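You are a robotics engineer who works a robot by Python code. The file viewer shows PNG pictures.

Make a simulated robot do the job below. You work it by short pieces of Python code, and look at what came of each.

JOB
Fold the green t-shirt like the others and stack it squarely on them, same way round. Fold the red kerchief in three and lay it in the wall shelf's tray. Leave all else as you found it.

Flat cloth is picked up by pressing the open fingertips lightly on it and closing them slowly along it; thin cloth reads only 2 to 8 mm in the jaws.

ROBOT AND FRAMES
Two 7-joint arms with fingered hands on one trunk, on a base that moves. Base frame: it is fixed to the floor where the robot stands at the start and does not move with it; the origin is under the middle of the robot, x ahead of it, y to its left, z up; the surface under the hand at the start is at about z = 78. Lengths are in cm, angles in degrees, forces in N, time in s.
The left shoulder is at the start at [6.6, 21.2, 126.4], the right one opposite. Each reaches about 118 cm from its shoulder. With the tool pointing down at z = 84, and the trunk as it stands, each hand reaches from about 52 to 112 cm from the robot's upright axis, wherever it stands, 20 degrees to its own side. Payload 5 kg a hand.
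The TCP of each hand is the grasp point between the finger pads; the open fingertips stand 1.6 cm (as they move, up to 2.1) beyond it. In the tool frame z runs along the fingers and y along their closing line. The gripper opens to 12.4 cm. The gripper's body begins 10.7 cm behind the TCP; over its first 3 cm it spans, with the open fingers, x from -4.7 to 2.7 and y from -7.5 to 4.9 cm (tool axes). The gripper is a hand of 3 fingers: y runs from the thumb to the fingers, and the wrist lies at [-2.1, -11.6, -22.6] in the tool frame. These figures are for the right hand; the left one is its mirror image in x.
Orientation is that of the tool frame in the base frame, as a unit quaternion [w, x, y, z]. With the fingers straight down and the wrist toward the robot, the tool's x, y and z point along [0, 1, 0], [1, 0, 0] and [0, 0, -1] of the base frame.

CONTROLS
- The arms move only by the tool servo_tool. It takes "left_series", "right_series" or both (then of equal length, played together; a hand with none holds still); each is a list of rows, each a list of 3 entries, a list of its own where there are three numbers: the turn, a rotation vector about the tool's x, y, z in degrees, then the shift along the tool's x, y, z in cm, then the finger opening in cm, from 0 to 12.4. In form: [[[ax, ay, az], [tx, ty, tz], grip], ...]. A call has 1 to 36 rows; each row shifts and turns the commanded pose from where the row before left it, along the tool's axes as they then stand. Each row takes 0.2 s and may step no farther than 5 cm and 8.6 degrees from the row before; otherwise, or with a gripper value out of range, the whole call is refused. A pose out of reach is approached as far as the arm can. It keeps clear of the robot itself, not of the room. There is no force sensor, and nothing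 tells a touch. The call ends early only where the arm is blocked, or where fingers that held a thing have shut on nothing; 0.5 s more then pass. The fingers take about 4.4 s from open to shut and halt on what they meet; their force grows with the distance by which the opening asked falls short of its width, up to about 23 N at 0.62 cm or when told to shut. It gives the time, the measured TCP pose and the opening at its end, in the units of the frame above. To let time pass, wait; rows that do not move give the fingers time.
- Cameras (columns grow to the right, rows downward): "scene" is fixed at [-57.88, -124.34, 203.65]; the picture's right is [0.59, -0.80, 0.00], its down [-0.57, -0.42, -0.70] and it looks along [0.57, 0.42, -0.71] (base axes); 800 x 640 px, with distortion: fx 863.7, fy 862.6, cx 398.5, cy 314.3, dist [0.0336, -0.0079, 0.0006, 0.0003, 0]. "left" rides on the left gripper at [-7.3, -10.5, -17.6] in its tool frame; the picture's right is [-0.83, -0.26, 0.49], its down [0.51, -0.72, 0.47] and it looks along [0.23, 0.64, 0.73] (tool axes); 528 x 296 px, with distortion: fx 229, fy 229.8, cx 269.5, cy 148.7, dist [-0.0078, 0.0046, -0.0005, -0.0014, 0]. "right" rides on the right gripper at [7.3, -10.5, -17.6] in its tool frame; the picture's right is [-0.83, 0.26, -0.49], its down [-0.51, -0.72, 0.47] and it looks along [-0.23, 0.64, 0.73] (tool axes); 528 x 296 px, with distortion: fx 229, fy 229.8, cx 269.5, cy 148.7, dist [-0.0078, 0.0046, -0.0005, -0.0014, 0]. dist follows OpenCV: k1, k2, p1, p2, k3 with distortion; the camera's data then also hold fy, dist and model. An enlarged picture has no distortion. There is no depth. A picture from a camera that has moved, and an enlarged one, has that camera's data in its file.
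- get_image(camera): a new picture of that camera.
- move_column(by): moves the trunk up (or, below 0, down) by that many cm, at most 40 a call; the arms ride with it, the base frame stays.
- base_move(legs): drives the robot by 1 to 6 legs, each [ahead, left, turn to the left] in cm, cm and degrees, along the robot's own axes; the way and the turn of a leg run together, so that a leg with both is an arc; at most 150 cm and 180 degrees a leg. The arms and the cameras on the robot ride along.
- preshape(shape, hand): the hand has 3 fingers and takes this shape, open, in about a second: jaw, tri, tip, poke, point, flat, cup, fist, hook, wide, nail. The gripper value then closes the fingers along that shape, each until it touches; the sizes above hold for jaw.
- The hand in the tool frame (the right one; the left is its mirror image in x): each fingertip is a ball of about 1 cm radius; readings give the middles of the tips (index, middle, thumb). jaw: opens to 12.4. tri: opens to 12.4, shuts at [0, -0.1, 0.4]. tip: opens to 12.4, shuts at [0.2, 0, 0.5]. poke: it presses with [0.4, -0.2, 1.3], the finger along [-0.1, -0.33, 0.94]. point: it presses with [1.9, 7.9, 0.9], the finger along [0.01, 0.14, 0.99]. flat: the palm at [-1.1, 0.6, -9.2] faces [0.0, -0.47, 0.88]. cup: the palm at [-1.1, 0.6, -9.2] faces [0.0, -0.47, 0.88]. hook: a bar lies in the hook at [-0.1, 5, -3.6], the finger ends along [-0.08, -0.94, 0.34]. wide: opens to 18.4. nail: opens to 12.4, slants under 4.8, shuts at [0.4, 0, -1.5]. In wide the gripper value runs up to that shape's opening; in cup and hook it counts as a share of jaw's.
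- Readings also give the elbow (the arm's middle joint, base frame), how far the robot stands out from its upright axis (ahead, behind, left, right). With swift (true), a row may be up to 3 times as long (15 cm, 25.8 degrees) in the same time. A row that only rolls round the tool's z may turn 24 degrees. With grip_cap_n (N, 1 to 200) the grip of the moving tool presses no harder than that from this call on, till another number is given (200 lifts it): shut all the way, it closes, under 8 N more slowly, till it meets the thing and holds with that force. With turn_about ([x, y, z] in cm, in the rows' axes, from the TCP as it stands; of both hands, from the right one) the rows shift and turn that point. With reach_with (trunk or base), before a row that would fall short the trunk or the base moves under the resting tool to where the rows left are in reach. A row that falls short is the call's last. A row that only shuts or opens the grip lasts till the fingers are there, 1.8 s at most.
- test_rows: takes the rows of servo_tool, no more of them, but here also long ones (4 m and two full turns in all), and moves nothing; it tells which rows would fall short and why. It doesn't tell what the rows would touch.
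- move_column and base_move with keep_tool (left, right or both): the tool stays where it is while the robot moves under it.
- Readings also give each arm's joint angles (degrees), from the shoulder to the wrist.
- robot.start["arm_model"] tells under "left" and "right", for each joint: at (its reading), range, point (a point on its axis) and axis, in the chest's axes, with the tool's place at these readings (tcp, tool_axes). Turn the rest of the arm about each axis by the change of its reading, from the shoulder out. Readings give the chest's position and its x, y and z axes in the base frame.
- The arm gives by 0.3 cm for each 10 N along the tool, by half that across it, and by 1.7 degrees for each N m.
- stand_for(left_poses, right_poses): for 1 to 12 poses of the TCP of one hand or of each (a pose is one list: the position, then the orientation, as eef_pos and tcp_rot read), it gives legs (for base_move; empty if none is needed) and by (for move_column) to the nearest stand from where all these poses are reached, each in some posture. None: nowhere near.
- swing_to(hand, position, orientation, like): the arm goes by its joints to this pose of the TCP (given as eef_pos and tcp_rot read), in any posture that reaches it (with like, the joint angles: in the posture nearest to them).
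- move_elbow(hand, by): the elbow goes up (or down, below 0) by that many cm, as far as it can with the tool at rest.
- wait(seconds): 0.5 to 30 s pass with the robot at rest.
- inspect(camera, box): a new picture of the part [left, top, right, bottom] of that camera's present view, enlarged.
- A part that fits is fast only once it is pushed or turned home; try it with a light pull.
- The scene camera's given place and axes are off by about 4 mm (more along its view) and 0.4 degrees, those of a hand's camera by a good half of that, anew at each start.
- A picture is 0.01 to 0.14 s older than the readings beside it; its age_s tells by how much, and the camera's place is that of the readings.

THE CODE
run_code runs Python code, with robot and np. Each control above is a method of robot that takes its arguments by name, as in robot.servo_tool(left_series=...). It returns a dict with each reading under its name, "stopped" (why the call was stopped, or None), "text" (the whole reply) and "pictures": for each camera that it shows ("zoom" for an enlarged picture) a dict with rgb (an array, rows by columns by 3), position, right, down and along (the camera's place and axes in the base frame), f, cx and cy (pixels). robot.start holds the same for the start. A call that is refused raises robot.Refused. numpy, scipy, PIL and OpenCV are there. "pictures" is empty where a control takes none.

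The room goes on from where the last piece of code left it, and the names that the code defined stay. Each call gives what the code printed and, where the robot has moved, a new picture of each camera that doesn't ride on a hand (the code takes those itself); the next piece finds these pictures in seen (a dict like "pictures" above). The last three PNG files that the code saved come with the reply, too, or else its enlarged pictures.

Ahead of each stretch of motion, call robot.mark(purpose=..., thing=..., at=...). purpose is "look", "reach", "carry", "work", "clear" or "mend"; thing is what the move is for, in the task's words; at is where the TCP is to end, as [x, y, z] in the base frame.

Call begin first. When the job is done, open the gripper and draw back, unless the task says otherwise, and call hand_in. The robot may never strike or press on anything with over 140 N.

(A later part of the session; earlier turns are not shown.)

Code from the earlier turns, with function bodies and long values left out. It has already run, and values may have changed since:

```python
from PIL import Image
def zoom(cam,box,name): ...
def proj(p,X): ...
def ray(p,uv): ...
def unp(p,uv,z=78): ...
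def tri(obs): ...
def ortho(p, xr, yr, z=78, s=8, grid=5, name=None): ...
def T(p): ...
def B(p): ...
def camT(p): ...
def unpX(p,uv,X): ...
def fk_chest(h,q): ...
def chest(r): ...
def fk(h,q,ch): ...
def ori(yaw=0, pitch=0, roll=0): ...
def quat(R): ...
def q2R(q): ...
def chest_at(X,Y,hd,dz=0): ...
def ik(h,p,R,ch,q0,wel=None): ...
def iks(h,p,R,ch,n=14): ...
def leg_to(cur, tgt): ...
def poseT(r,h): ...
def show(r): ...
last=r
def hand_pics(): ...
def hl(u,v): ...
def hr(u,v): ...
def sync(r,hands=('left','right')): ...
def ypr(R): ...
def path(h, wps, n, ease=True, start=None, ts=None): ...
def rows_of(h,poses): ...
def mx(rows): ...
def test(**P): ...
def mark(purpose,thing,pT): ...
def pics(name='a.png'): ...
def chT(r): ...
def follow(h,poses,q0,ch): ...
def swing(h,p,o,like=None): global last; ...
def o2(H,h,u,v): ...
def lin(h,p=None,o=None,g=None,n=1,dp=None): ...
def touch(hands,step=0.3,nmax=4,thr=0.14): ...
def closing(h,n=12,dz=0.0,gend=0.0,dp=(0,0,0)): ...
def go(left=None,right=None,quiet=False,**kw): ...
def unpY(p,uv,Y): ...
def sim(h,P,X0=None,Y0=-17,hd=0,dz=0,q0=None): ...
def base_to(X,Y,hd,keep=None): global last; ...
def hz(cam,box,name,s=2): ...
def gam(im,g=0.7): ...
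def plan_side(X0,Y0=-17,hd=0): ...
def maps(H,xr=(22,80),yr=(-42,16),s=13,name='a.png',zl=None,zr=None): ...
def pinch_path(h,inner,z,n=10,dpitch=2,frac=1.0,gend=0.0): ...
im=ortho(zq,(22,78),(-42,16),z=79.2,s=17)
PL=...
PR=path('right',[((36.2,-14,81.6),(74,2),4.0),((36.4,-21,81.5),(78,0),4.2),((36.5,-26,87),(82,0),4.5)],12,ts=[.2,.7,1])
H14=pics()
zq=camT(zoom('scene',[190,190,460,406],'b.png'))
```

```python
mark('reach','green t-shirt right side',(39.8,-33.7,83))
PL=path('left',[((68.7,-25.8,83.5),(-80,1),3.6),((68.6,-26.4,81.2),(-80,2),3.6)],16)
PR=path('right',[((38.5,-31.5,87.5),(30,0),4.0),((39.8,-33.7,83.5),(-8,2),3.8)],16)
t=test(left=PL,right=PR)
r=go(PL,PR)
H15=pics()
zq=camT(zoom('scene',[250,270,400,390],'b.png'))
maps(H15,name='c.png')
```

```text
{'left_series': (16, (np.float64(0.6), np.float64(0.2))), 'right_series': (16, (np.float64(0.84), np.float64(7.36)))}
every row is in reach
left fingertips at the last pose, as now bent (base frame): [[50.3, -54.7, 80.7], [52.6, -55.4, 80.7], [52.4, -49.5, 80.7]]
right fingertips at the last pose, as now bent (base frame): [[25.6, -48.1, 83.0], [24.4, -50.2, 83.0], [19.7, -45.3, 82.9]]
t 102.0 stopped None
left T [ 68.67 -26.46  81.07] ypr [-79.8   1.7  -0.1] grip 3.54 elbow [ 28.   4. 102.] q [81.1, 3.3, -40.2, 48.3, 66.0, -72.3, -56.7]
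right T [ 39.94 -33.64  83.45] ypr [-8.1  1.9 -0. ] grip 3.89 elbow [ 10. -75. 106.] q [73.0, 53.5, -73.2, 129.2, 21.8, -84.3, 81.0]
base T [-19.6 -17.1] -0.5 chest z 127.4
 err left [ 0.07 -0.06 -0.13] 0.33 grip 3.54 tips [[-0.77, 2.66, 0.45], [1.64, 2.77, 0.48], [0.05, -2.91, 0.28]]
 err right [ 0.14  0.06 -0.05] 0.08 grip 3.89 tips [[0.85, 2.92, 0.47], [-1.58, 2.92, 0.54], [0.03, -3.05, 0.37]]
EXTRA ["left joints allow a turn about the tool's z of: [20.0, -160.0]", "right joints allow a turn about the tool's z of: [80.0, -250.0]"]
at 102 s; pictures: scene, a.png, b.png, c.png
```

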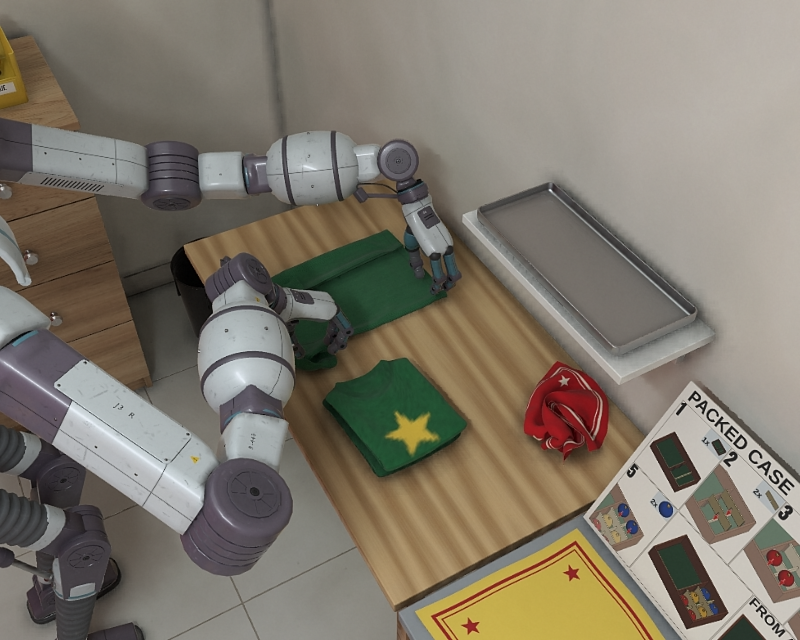

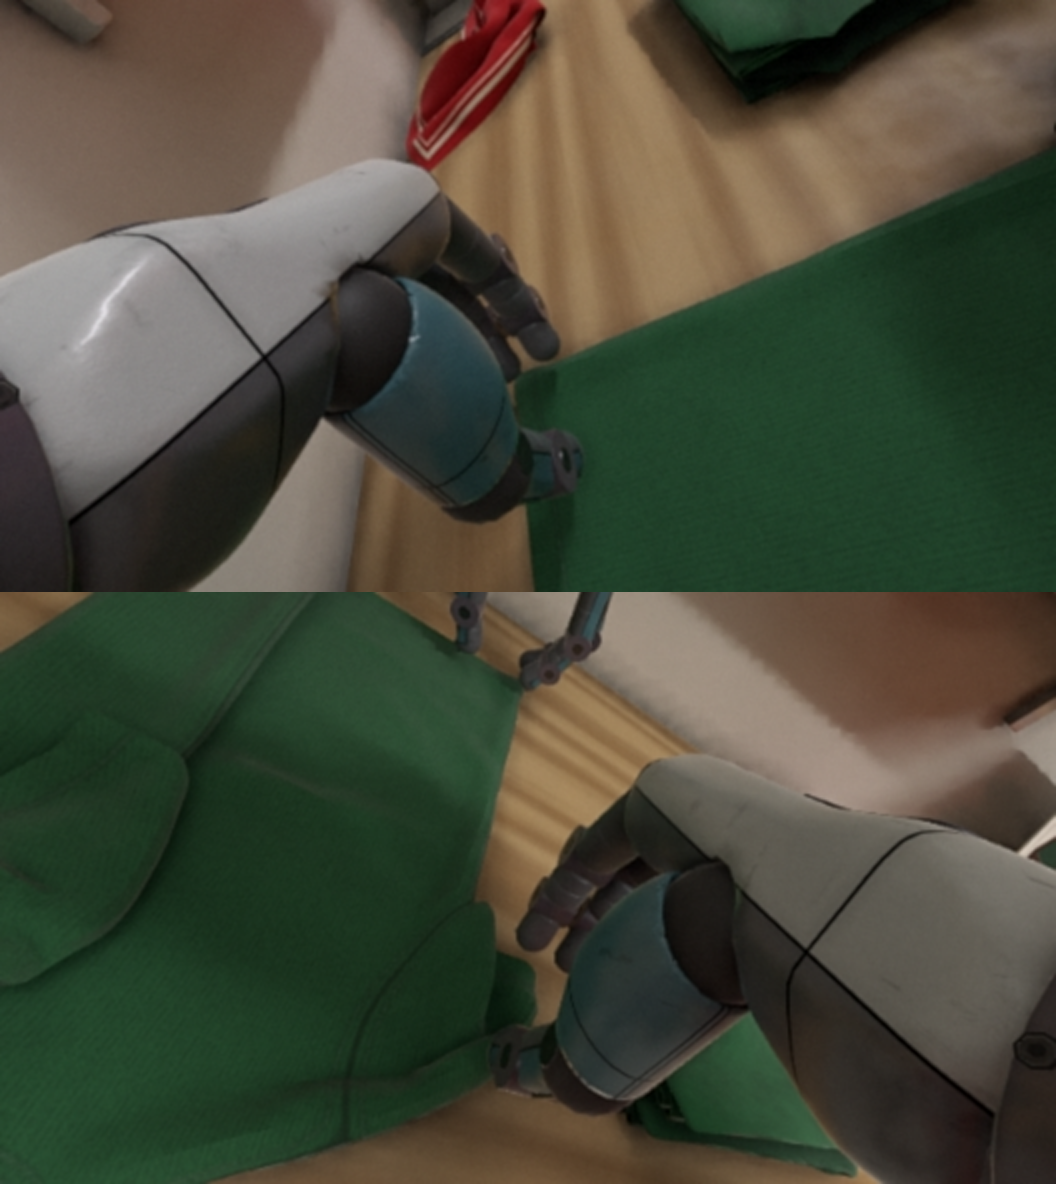

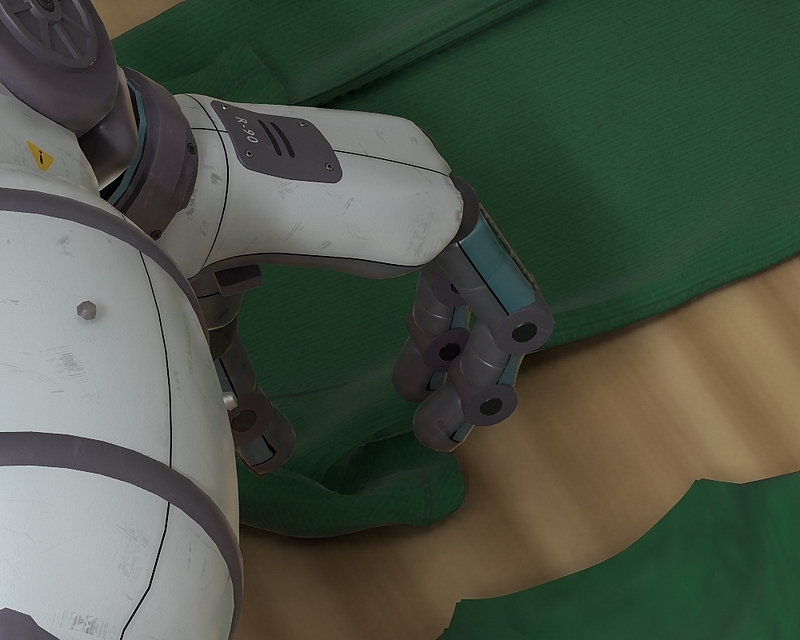

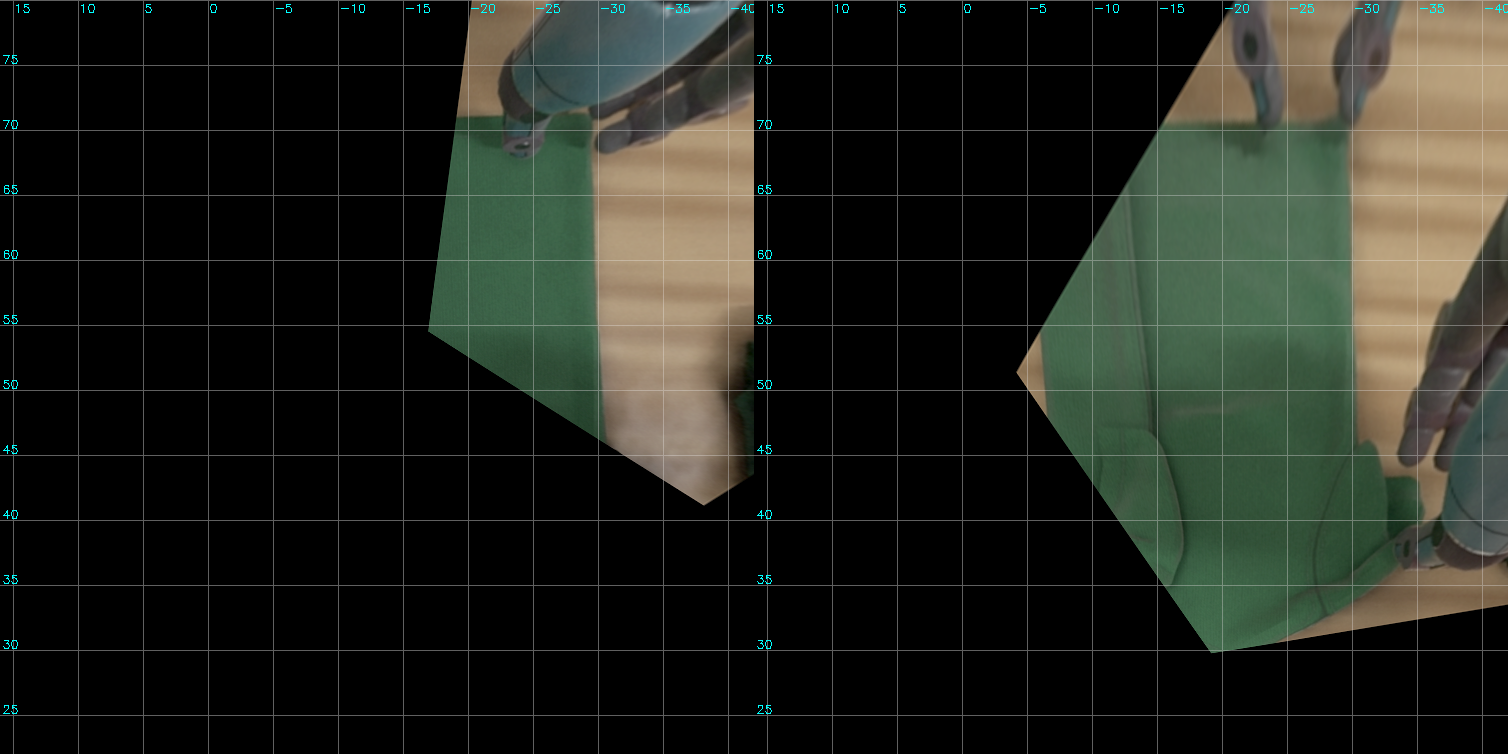

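```python
r=go(path('left',[((68.5,-26.3,79.2),(-80,2),3.6)],5),
     path('right',[((40.0,-33.6,79.9),(-8,2),3.8)],5),quiet=True)
touch(['left','right'],step=0.15,nmax=5,thr=0.10)
eL=poseT(last,'left')[0][2]; eR=poseT(last,'right')[0][2]
print(eL,eR)
mark('work','green t-shirt right side',(38,-13,82))
r=go(pinch_path('left','thumb',eL-0.15,10,dpitch=0,frac=0.7),pinch_path('right','none',eR-0.15,10,dpitch=0))
H16=pics()
zq=camT(zoom('scene',[270,250,470,410],'b.png'))
```

```text
err left [0.06 0.   0.08] 0.31 grip 3.57 tips [[-0.77, 2.66, 0.45], [1.64, 2.77, 0.48], [0.05, -2.91, 0.28]]
 err right [ 0.04 -0.02  0.06] 0.18 grip 3.9 tips [[0.85, 2.92, 0.47], [-1.58, 2.92, 0.54], [0.03, -3.05, 0.37]]
EXTRA ["left joints allow a turn about the tool's z of: [20.0, -160.0]", "right joints allow a turn about the tool's z of: [80.0, -260.0]"]
 err left [0.06 0.   0.21] 0.41 grip 3.74 tips [[-0.77, 2.66, 0.45], [1.64, 2.77, 0.48], [0.05, -2.91, 0.28]]
 err right [0.01 0.02 0.18] 0.23 grip 3.89 tips [[0.85, 2.92, 0.47], [-1.58, 2.92, 0.54], [0.03, -2.91, 0.29]]
EXTRA ["left joints allow a turn about the tool's z of: [20.0, -160.0]", "right joints allow a turn about the tool's z of: [80.0, -260.0]"]
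{'left': np.float64(79.05), 'right': np.float64(79.75)}
79.26 79.93
t 106.7 stopped None
left T [ 68.26 -25.08  79.13] ypr [-79.8   1.9  -0.1] grip 0.74 elbow [ 28.   5. 101.] q [79.6, 4.2, -39.7, 48.5, 66.1, -71.7, -58.2]
right T [ 40.03 -33.58  79.79] ypr [-8.1  2.  -0.1] grip 0.62 elbow [ 10. -74. 105.] q [70.1, 52.6, -74.1, 126.4, 18.2, -81.6, 81.4]
base T [-19.6 -17.1] -0.5 chest z 127.43
 err left [-0.02 -0.02  0.02] 0.24 grip 0.74 tips [[-0.85, 1.3, 0.41], [1.66, 0.78, 0.16], [-0.16, -0.54, 0.07]]
 err right [0.03 0.02 0.01] 0.11 grip 0.62 tips [[0.77, 1.32, 0.49], [-1.56, 0.93, 0.26], [0.05, -0.6, 0.07]]
EXTRA ["left joints allow a turn about the tool's z of: [20.0, -170.0]", "right joints allow a turn about the tool's z of: [80.0, -260.0]"]
at 107 s; pictures: scene, a.png, b.png
```

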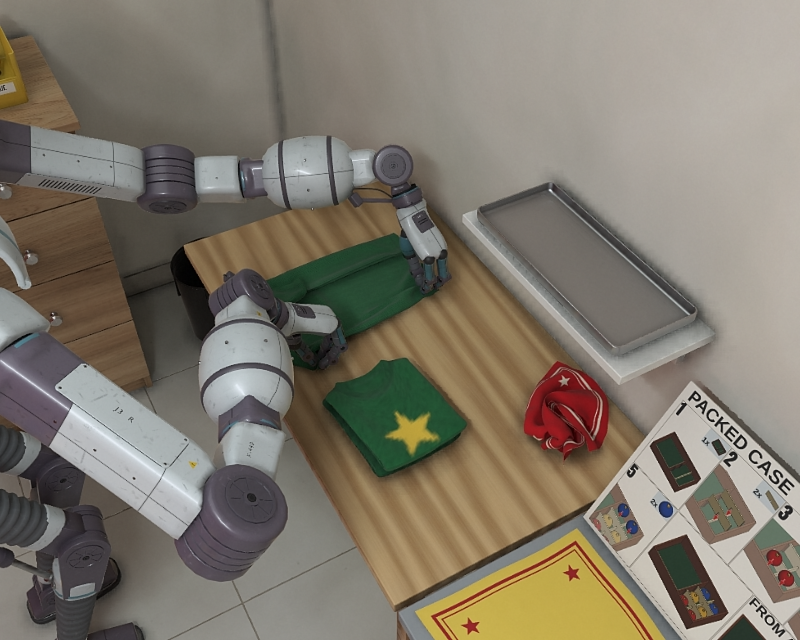

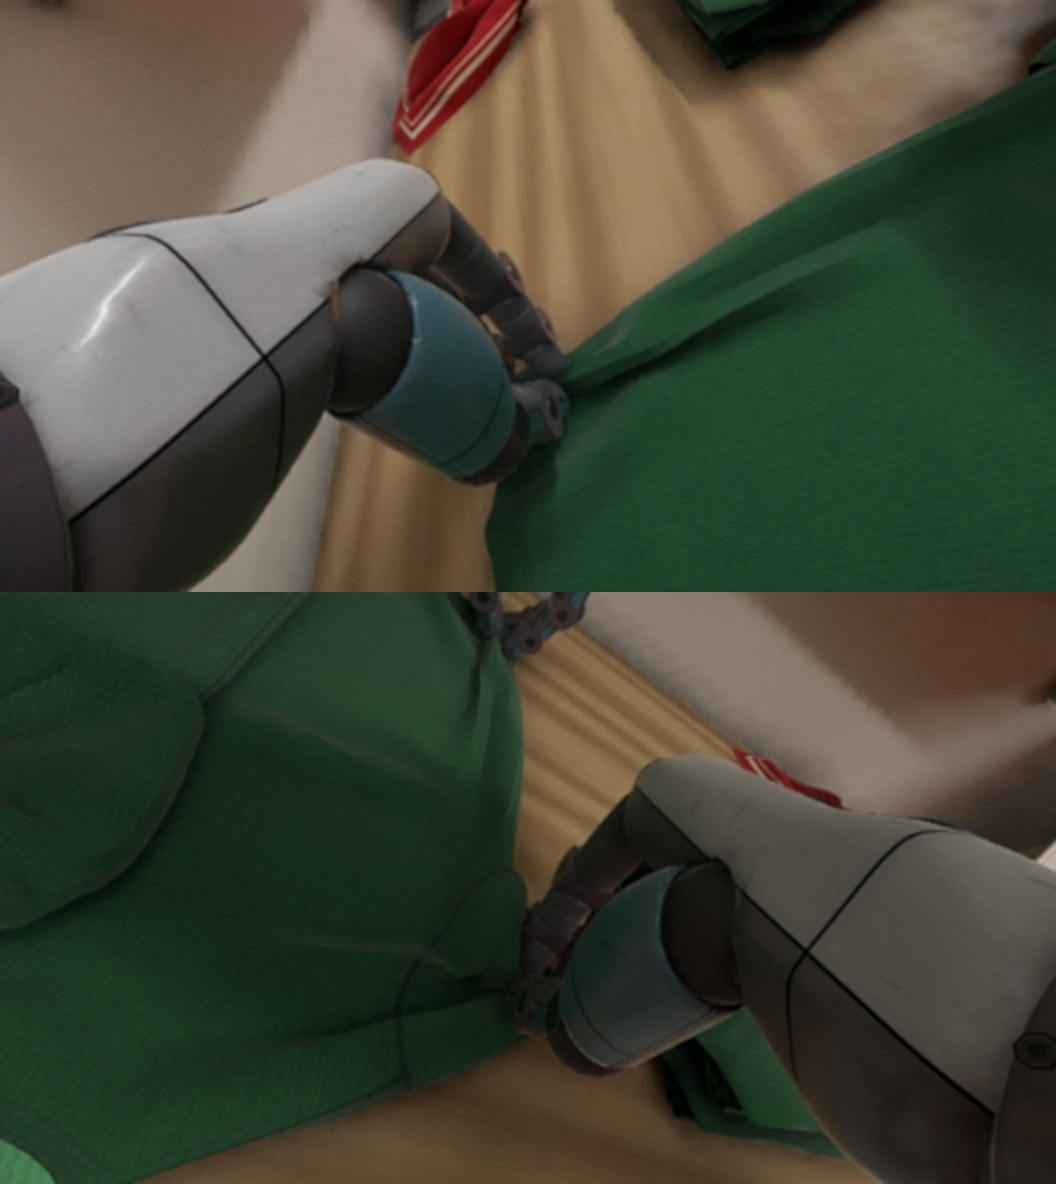

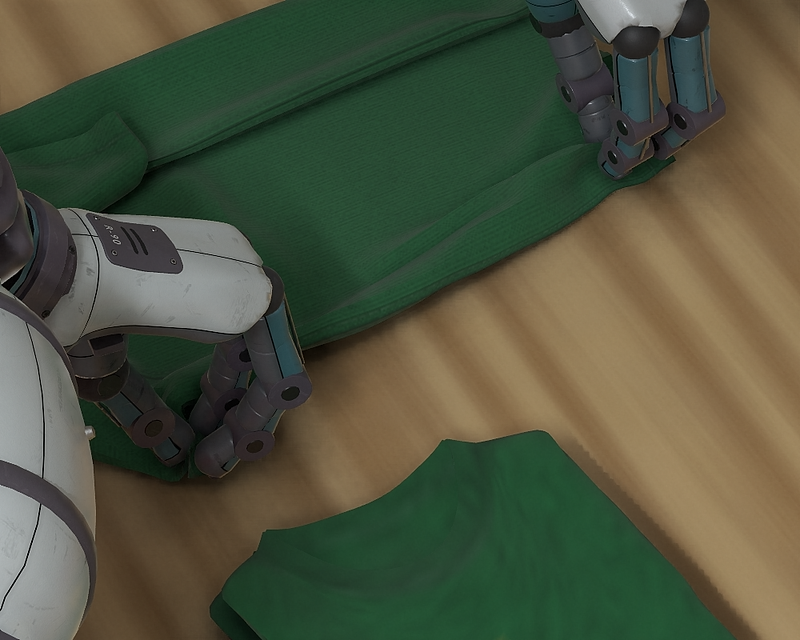

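```python
zq=camT(zoom('scene',[190,190,460,406],'b.png'))
im=ortho(zq,(22,78),(-42,6),z=79.2,s=17)
Image.fromarray(gam(im)).save('a.png')
maps(H16,name='c.png')
```

```text
at 107 s; pictures: b.png, a.png, c.png
```

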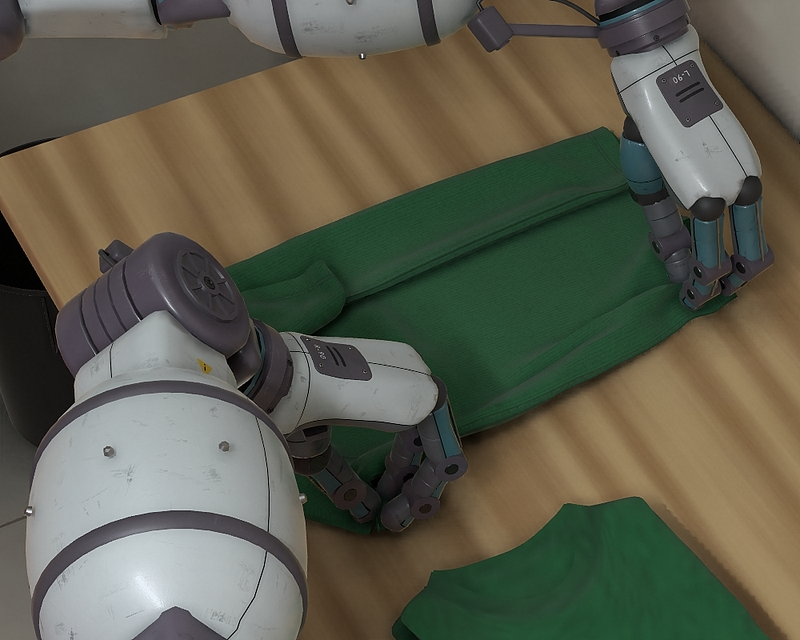

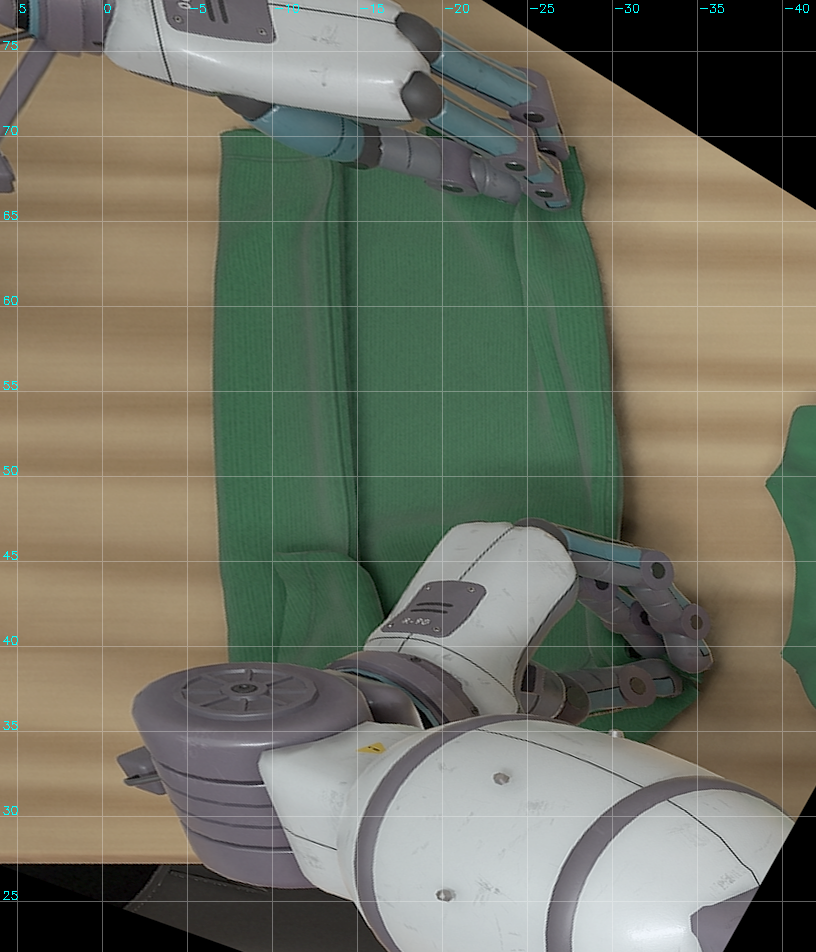

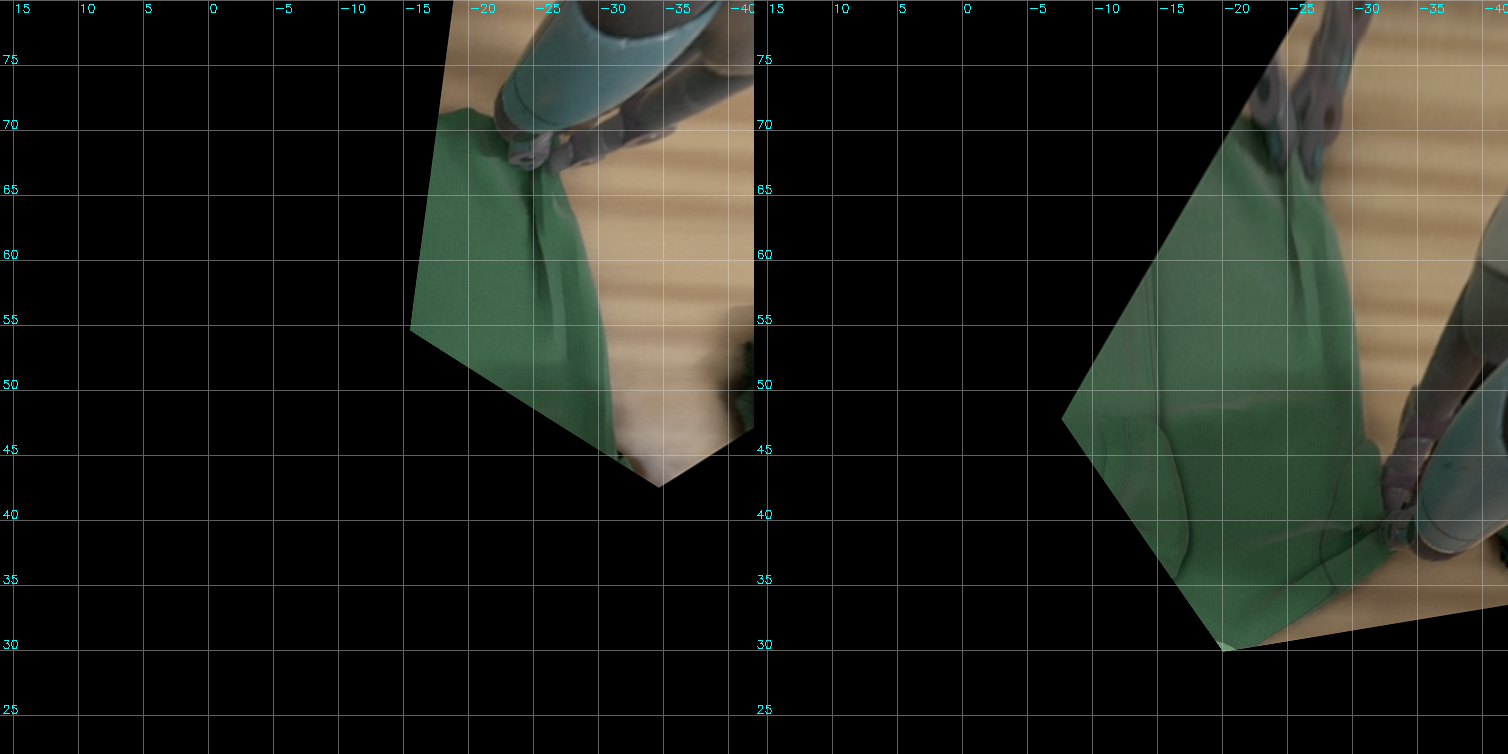

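```python
PL=path('left',[((68.4,-25.0,81.2),(-80,5),0),((68.6,-24.0,82.6),(-80,14),0),((68.7,-22.6,82.0),(-80,22),0),((68.7,-22.0,81.2),(-80,28),0)],16,ts=[.25,.5,.78,1])
PR=path('right',[((39.7,-31.5,84.7),(-6,2,-4),0),((39.4,-25.5,88.6),(0,2,-12),0),((39.3,-20,86.5),(6,2,-18),0),((39.3,-17.5,83.6),(10,2,-22),0)],16,ts=[.25,.5,.78,1])
t=test(left=PL,right=PR); sim('left',PL); sim('right',PR)
if 'every row is in reach' in t['text']:
    r=go(PL,PR)
    H17=pics()
    zq=camT(zoom('scene',[190,190,460,406],'b.png'))
    Image.fromarray(gam(ortho(zq,(22,78),(-42,6),z=79.2,s=17))).save('c.png')
```

```text
{'left_series': (16, (np.float64(0.65), np.float64(3.28))), 'right_series': (16, (np.float64(2.63), np.float64(3.58)))}
every row is in reach
left fingertips at the last pose, as now bent (base frame): [[52.5, -49.4, 81.3], [55.0, -49.5, 81.2], [53.7, -47.8, 80.7]]
right fingertips at the last pose, as now bent (base frame): [[30.1, -32.0, 82.8], [29.2, -33.8, 83.8], [28.1, -31.9, 83.4]]
left maxerr 0.0 margin 27 qend [ 72.   7. -25.  51.  85. -70. -76.] elbow end [24.  8. 97.] min z 97.0
right maxerr 0.0 margin 10 qend [  83.   28.  -86.  121.   16. -104.   66.] elbow end [ 24. -58. 103.] min z 103.0
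t 110.3 stopped None
left T [ 68.78 -21.92  81.08] ypr [-80.2  28.   -0.1] grip 0.46 elbow [24.  9. 97.] q [72.2, 7.7, -25.7, 50.2, 85.6, -69.4, -76.5]
right T [ 39.43 -17.52  83.55] ypr [  9.7   1.9 -22. ] grip 0.54 elbow [ 24. -58. 104.] q [82.9, 27.6, -86.8, 121.1, 16.4, -104.3, 66.3]
base T [-19.6 -17.1] -0.5 chest z 127.42
 err left [ 0.08  0.08 -0.12] 0.17 grip 0.46 tips [[-0.87, 1.34, 0.53], [1.46, 0.71, 0.15], [-0.09, -0.45, 0.05]]
 err right [ 0.13 -0.02 -0.05] 0.33 grip 0.54 tips [[1.02, 1.31, 0.52], [-1.57, 0.81, 0.25], [0.21, -0.59, 0.16]]
EXTRA ["left joints allow a turn about the tool's z of: [30.0, -70.0]", "right joints allow a turn about the tool's z of: [20.0, -180.0]"]
at 110 s; pictures: scene, a.png, b.png, c.png
```

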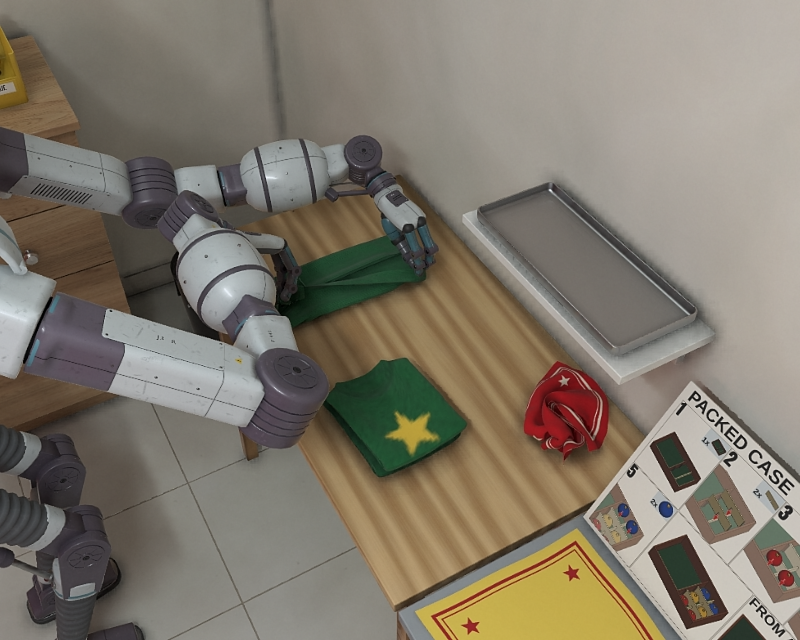

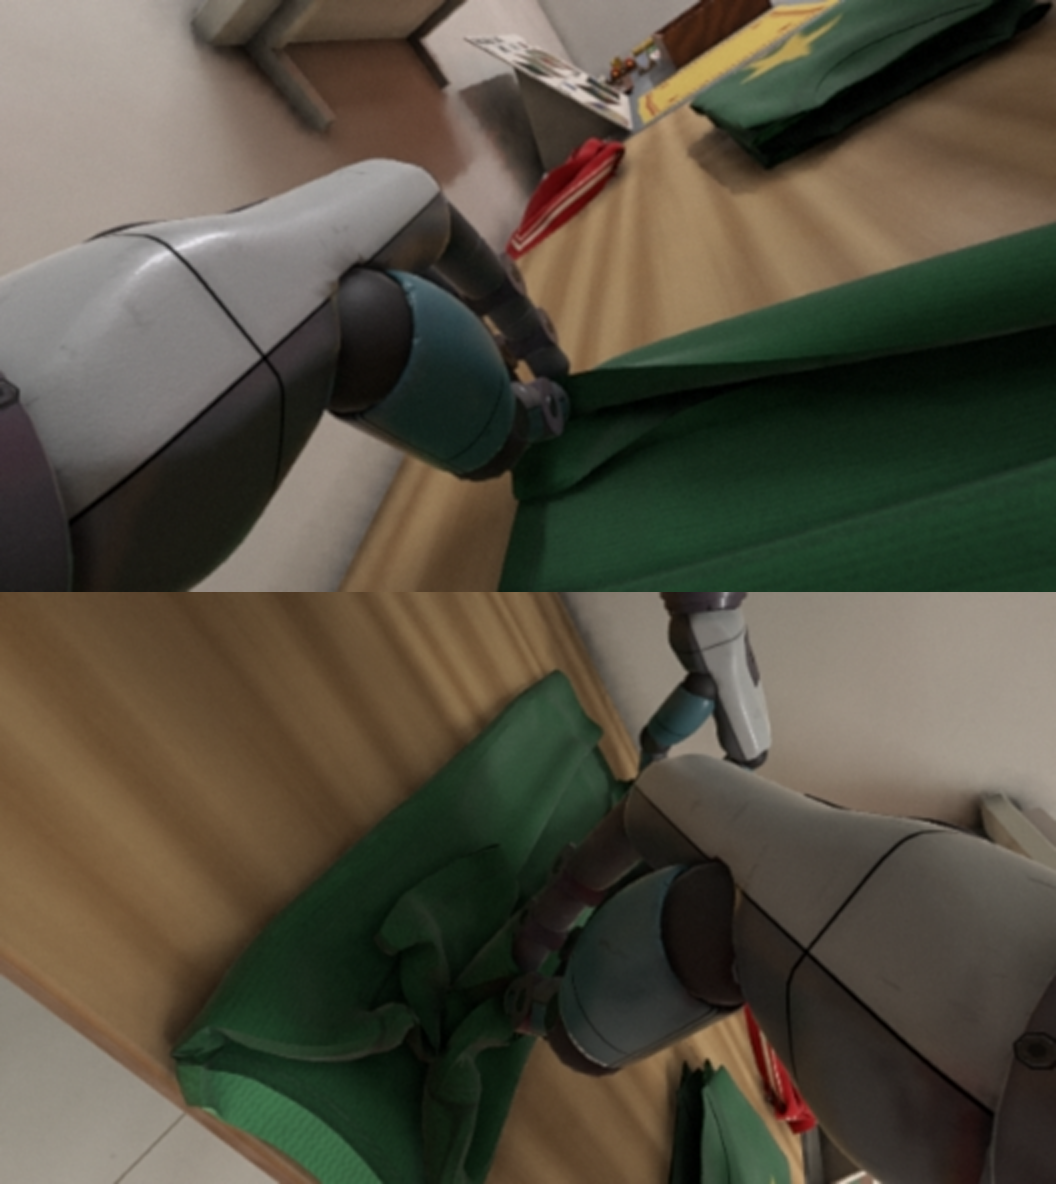

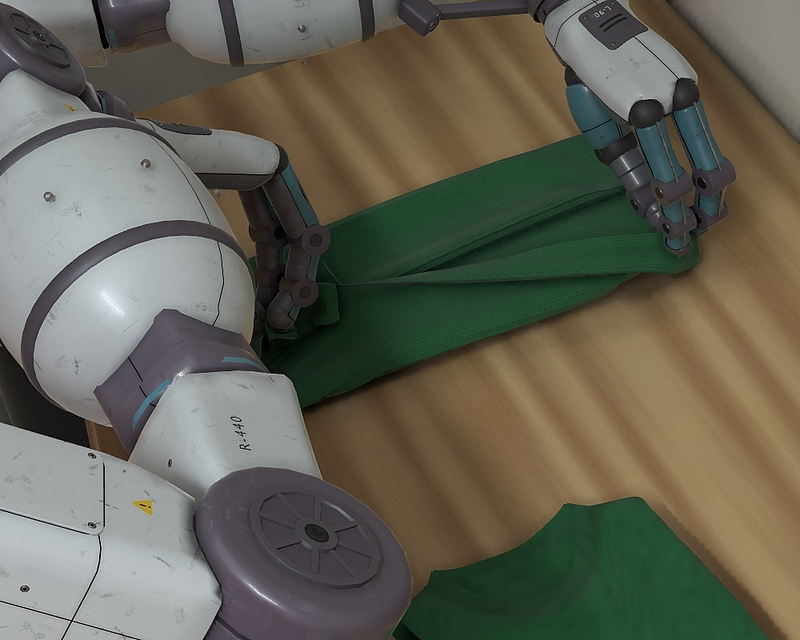

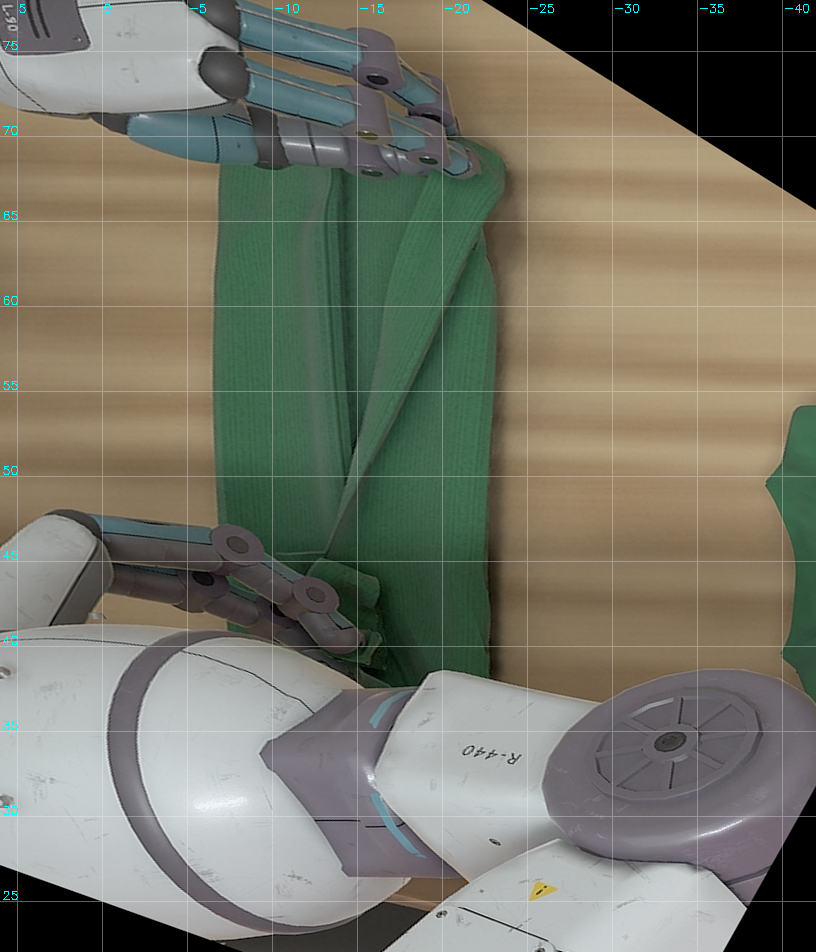

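```python
mark('mend','green t-shirt right side',(39.5,-19,82.5))
PL=path('left',[((68.7,-23.8,82.0),(-80,16),0),((68.6,-25.8,81.0),(-80,4),0)],10,ts=[.5,1])
PR=path('right',[((39.4,-22.5,87.0),(4,2,-14),0),((39.6,-28,85.6),(-2,2,-6),0)],10,ts=[.5,1])
r=go(PL,PR)
H17=pics()
zq=camT(zoom('scene',[190,190,460,406],'b.png'))
Image.fromarray(gam(ortho(zq,(22,78),(-42,6),z=78.6,s=17))).save('c.png')
```

```text
t 112.8 stopped None
left T [ 68.69 -25.71  80.86] ypr [-80.1   3.9   0. ] grip 0.46 elbow [ 28.   5. 102.] q [80.2, 4.4, -39.5, 49.3, 67.9, -71.6, -58.2]
right T [ 39.71 -28.01  85.52] ypr [-1.9  1.9 -5.8] grip 0.53 elbow [ 16. -70. 105.] q [77.2, 45.3, -75.5, 129.0, 22.2, -92.8, 75.4]
base T [-19.6 -17.1] -0.5 chest z 127.38
 err left [ 0.09  0.09 -0.14] 0.11 grip 0.46 tips [[-0.87, 1.34, 0.53], [1.46, 0.71, 0.15], [-0.09, -0.45, 0.05]]
 err right [ 0.11 -0.01 -0.08] 0.23 grip 0.53 tips [[1.05, 1.17, 0.42], [-1.57, 0.81, 0.25], [0.21, -0.59, 0.16]]
EXTRA ["left joints allow a turn about the tool's z of: [20.0, -100.0]", "right joints allow a turn about the tool's z of: [30.0, -260.0]"]
at 113 s; pictures: scene, a.png, b.png, c.png
```

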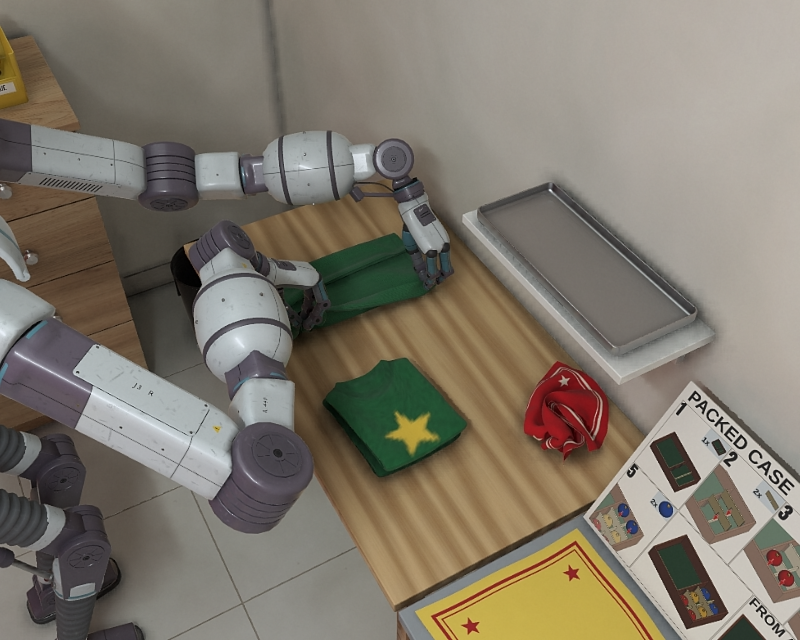

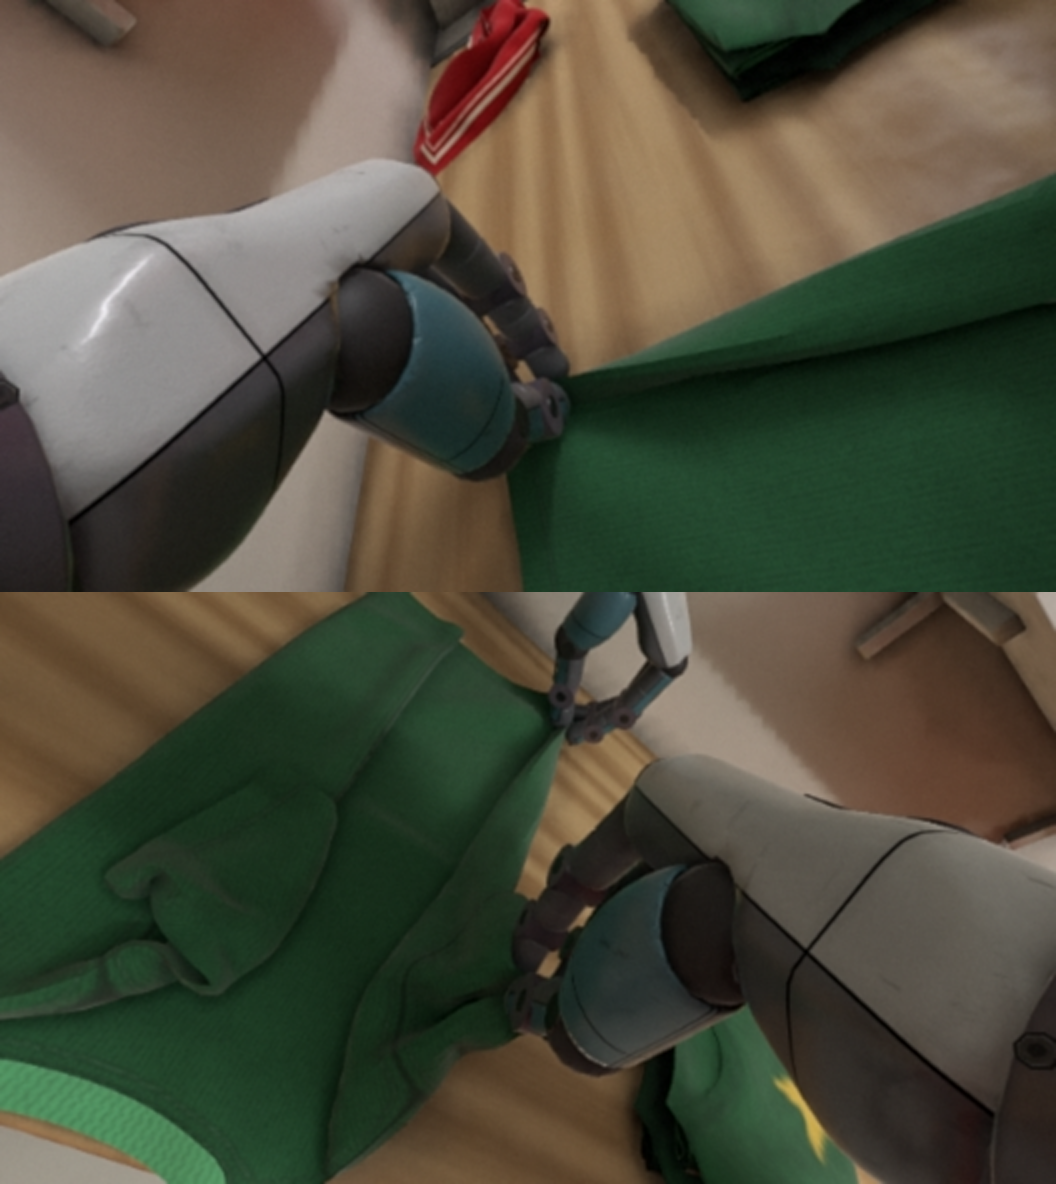

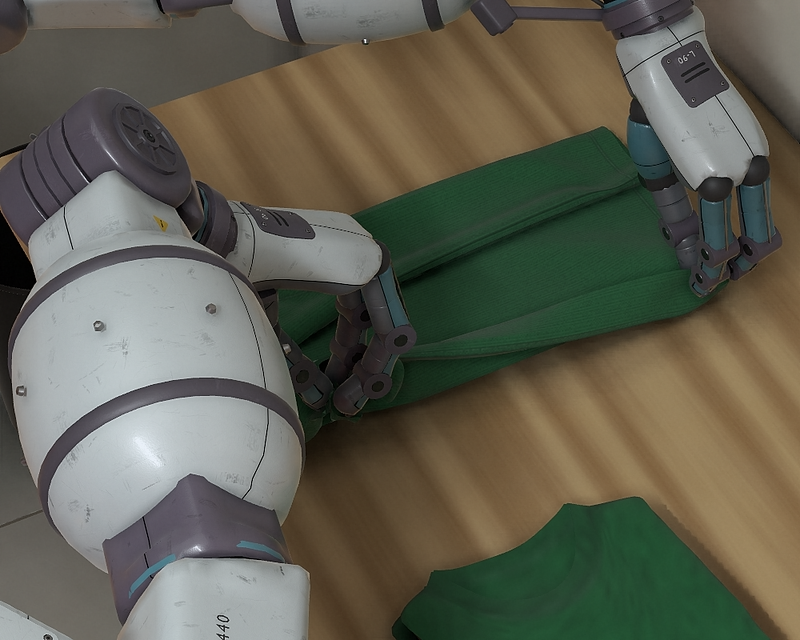

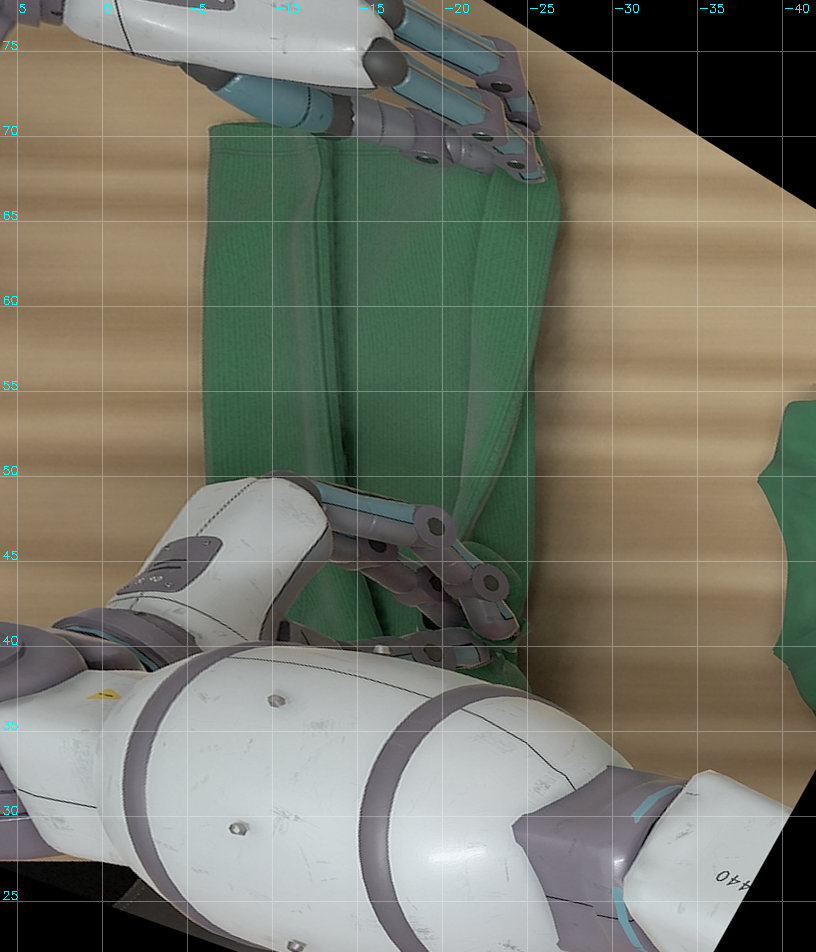

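```python
mark('work','green t-shirt right side',(39.5,-20.7,82.3))
PL=path('left',[((68.7,-24.8,80.9),(-80,12),0),((68.7,-23.8,80.5),(-80,22),0)],9,ts=[.5,1])
PR=path('right',[((39.5,-24.3,84.6),(2,2,-11),0),((39.3,-20.8,82.5),(6,2,-18),0)],9,ts=[.5,1])
r=go(PL,PR)
H17=pics()
zq=camT(zoom('scene',[190,190,460,406],'b.png'))
Image.fromarray(gam(ortho(zq,(22,78),(-42,6),z=78.6,s=17))).save('c.png')
```

```text
t 115.3 stopped None
left T [ 68.77 -23.67  80.39] ypr [-80.   22.2  -0.2] grip 0.46 elbow [25.  8. 97.] q [73.8, 6.6, -28.9, 50.2, 80.4, -68.7, -71.8]
right T [ 39.4  -20.73  82.45] ypr [  5.7   2.1 -18.1] grip 0.53 elbow [ 22. -61. 103.] q [80.5, 32.4, -84.6, 122.8, 16.2, -101.5, 69.3]
base T [-19.6 -17.1] -0.5 chest z 127.34
 err left [ 0.07  0.13 -0.11] 0.32 grip 0.46 tips [[-0.87, 1.34, 0.53], [1.46, 0.71, 0.15], [-0.09, -0.45, 0.05]]
 err right [ 0.1   0.07 -0.05] 0.32 grip 0.53 tips [[1.05, 1.17, 0.42], [-1.57, 0.81, 0.25], [0.21, -0.59, 0.16]]
EXTRA ["left joints allow a turn about the tool's z of: [30.0, -80.0]", "right joints allow a turn about the tool's z of: [20.0, -190.0]"]
at 115 s; pictures: scene, a.png, b.png, c.png
```

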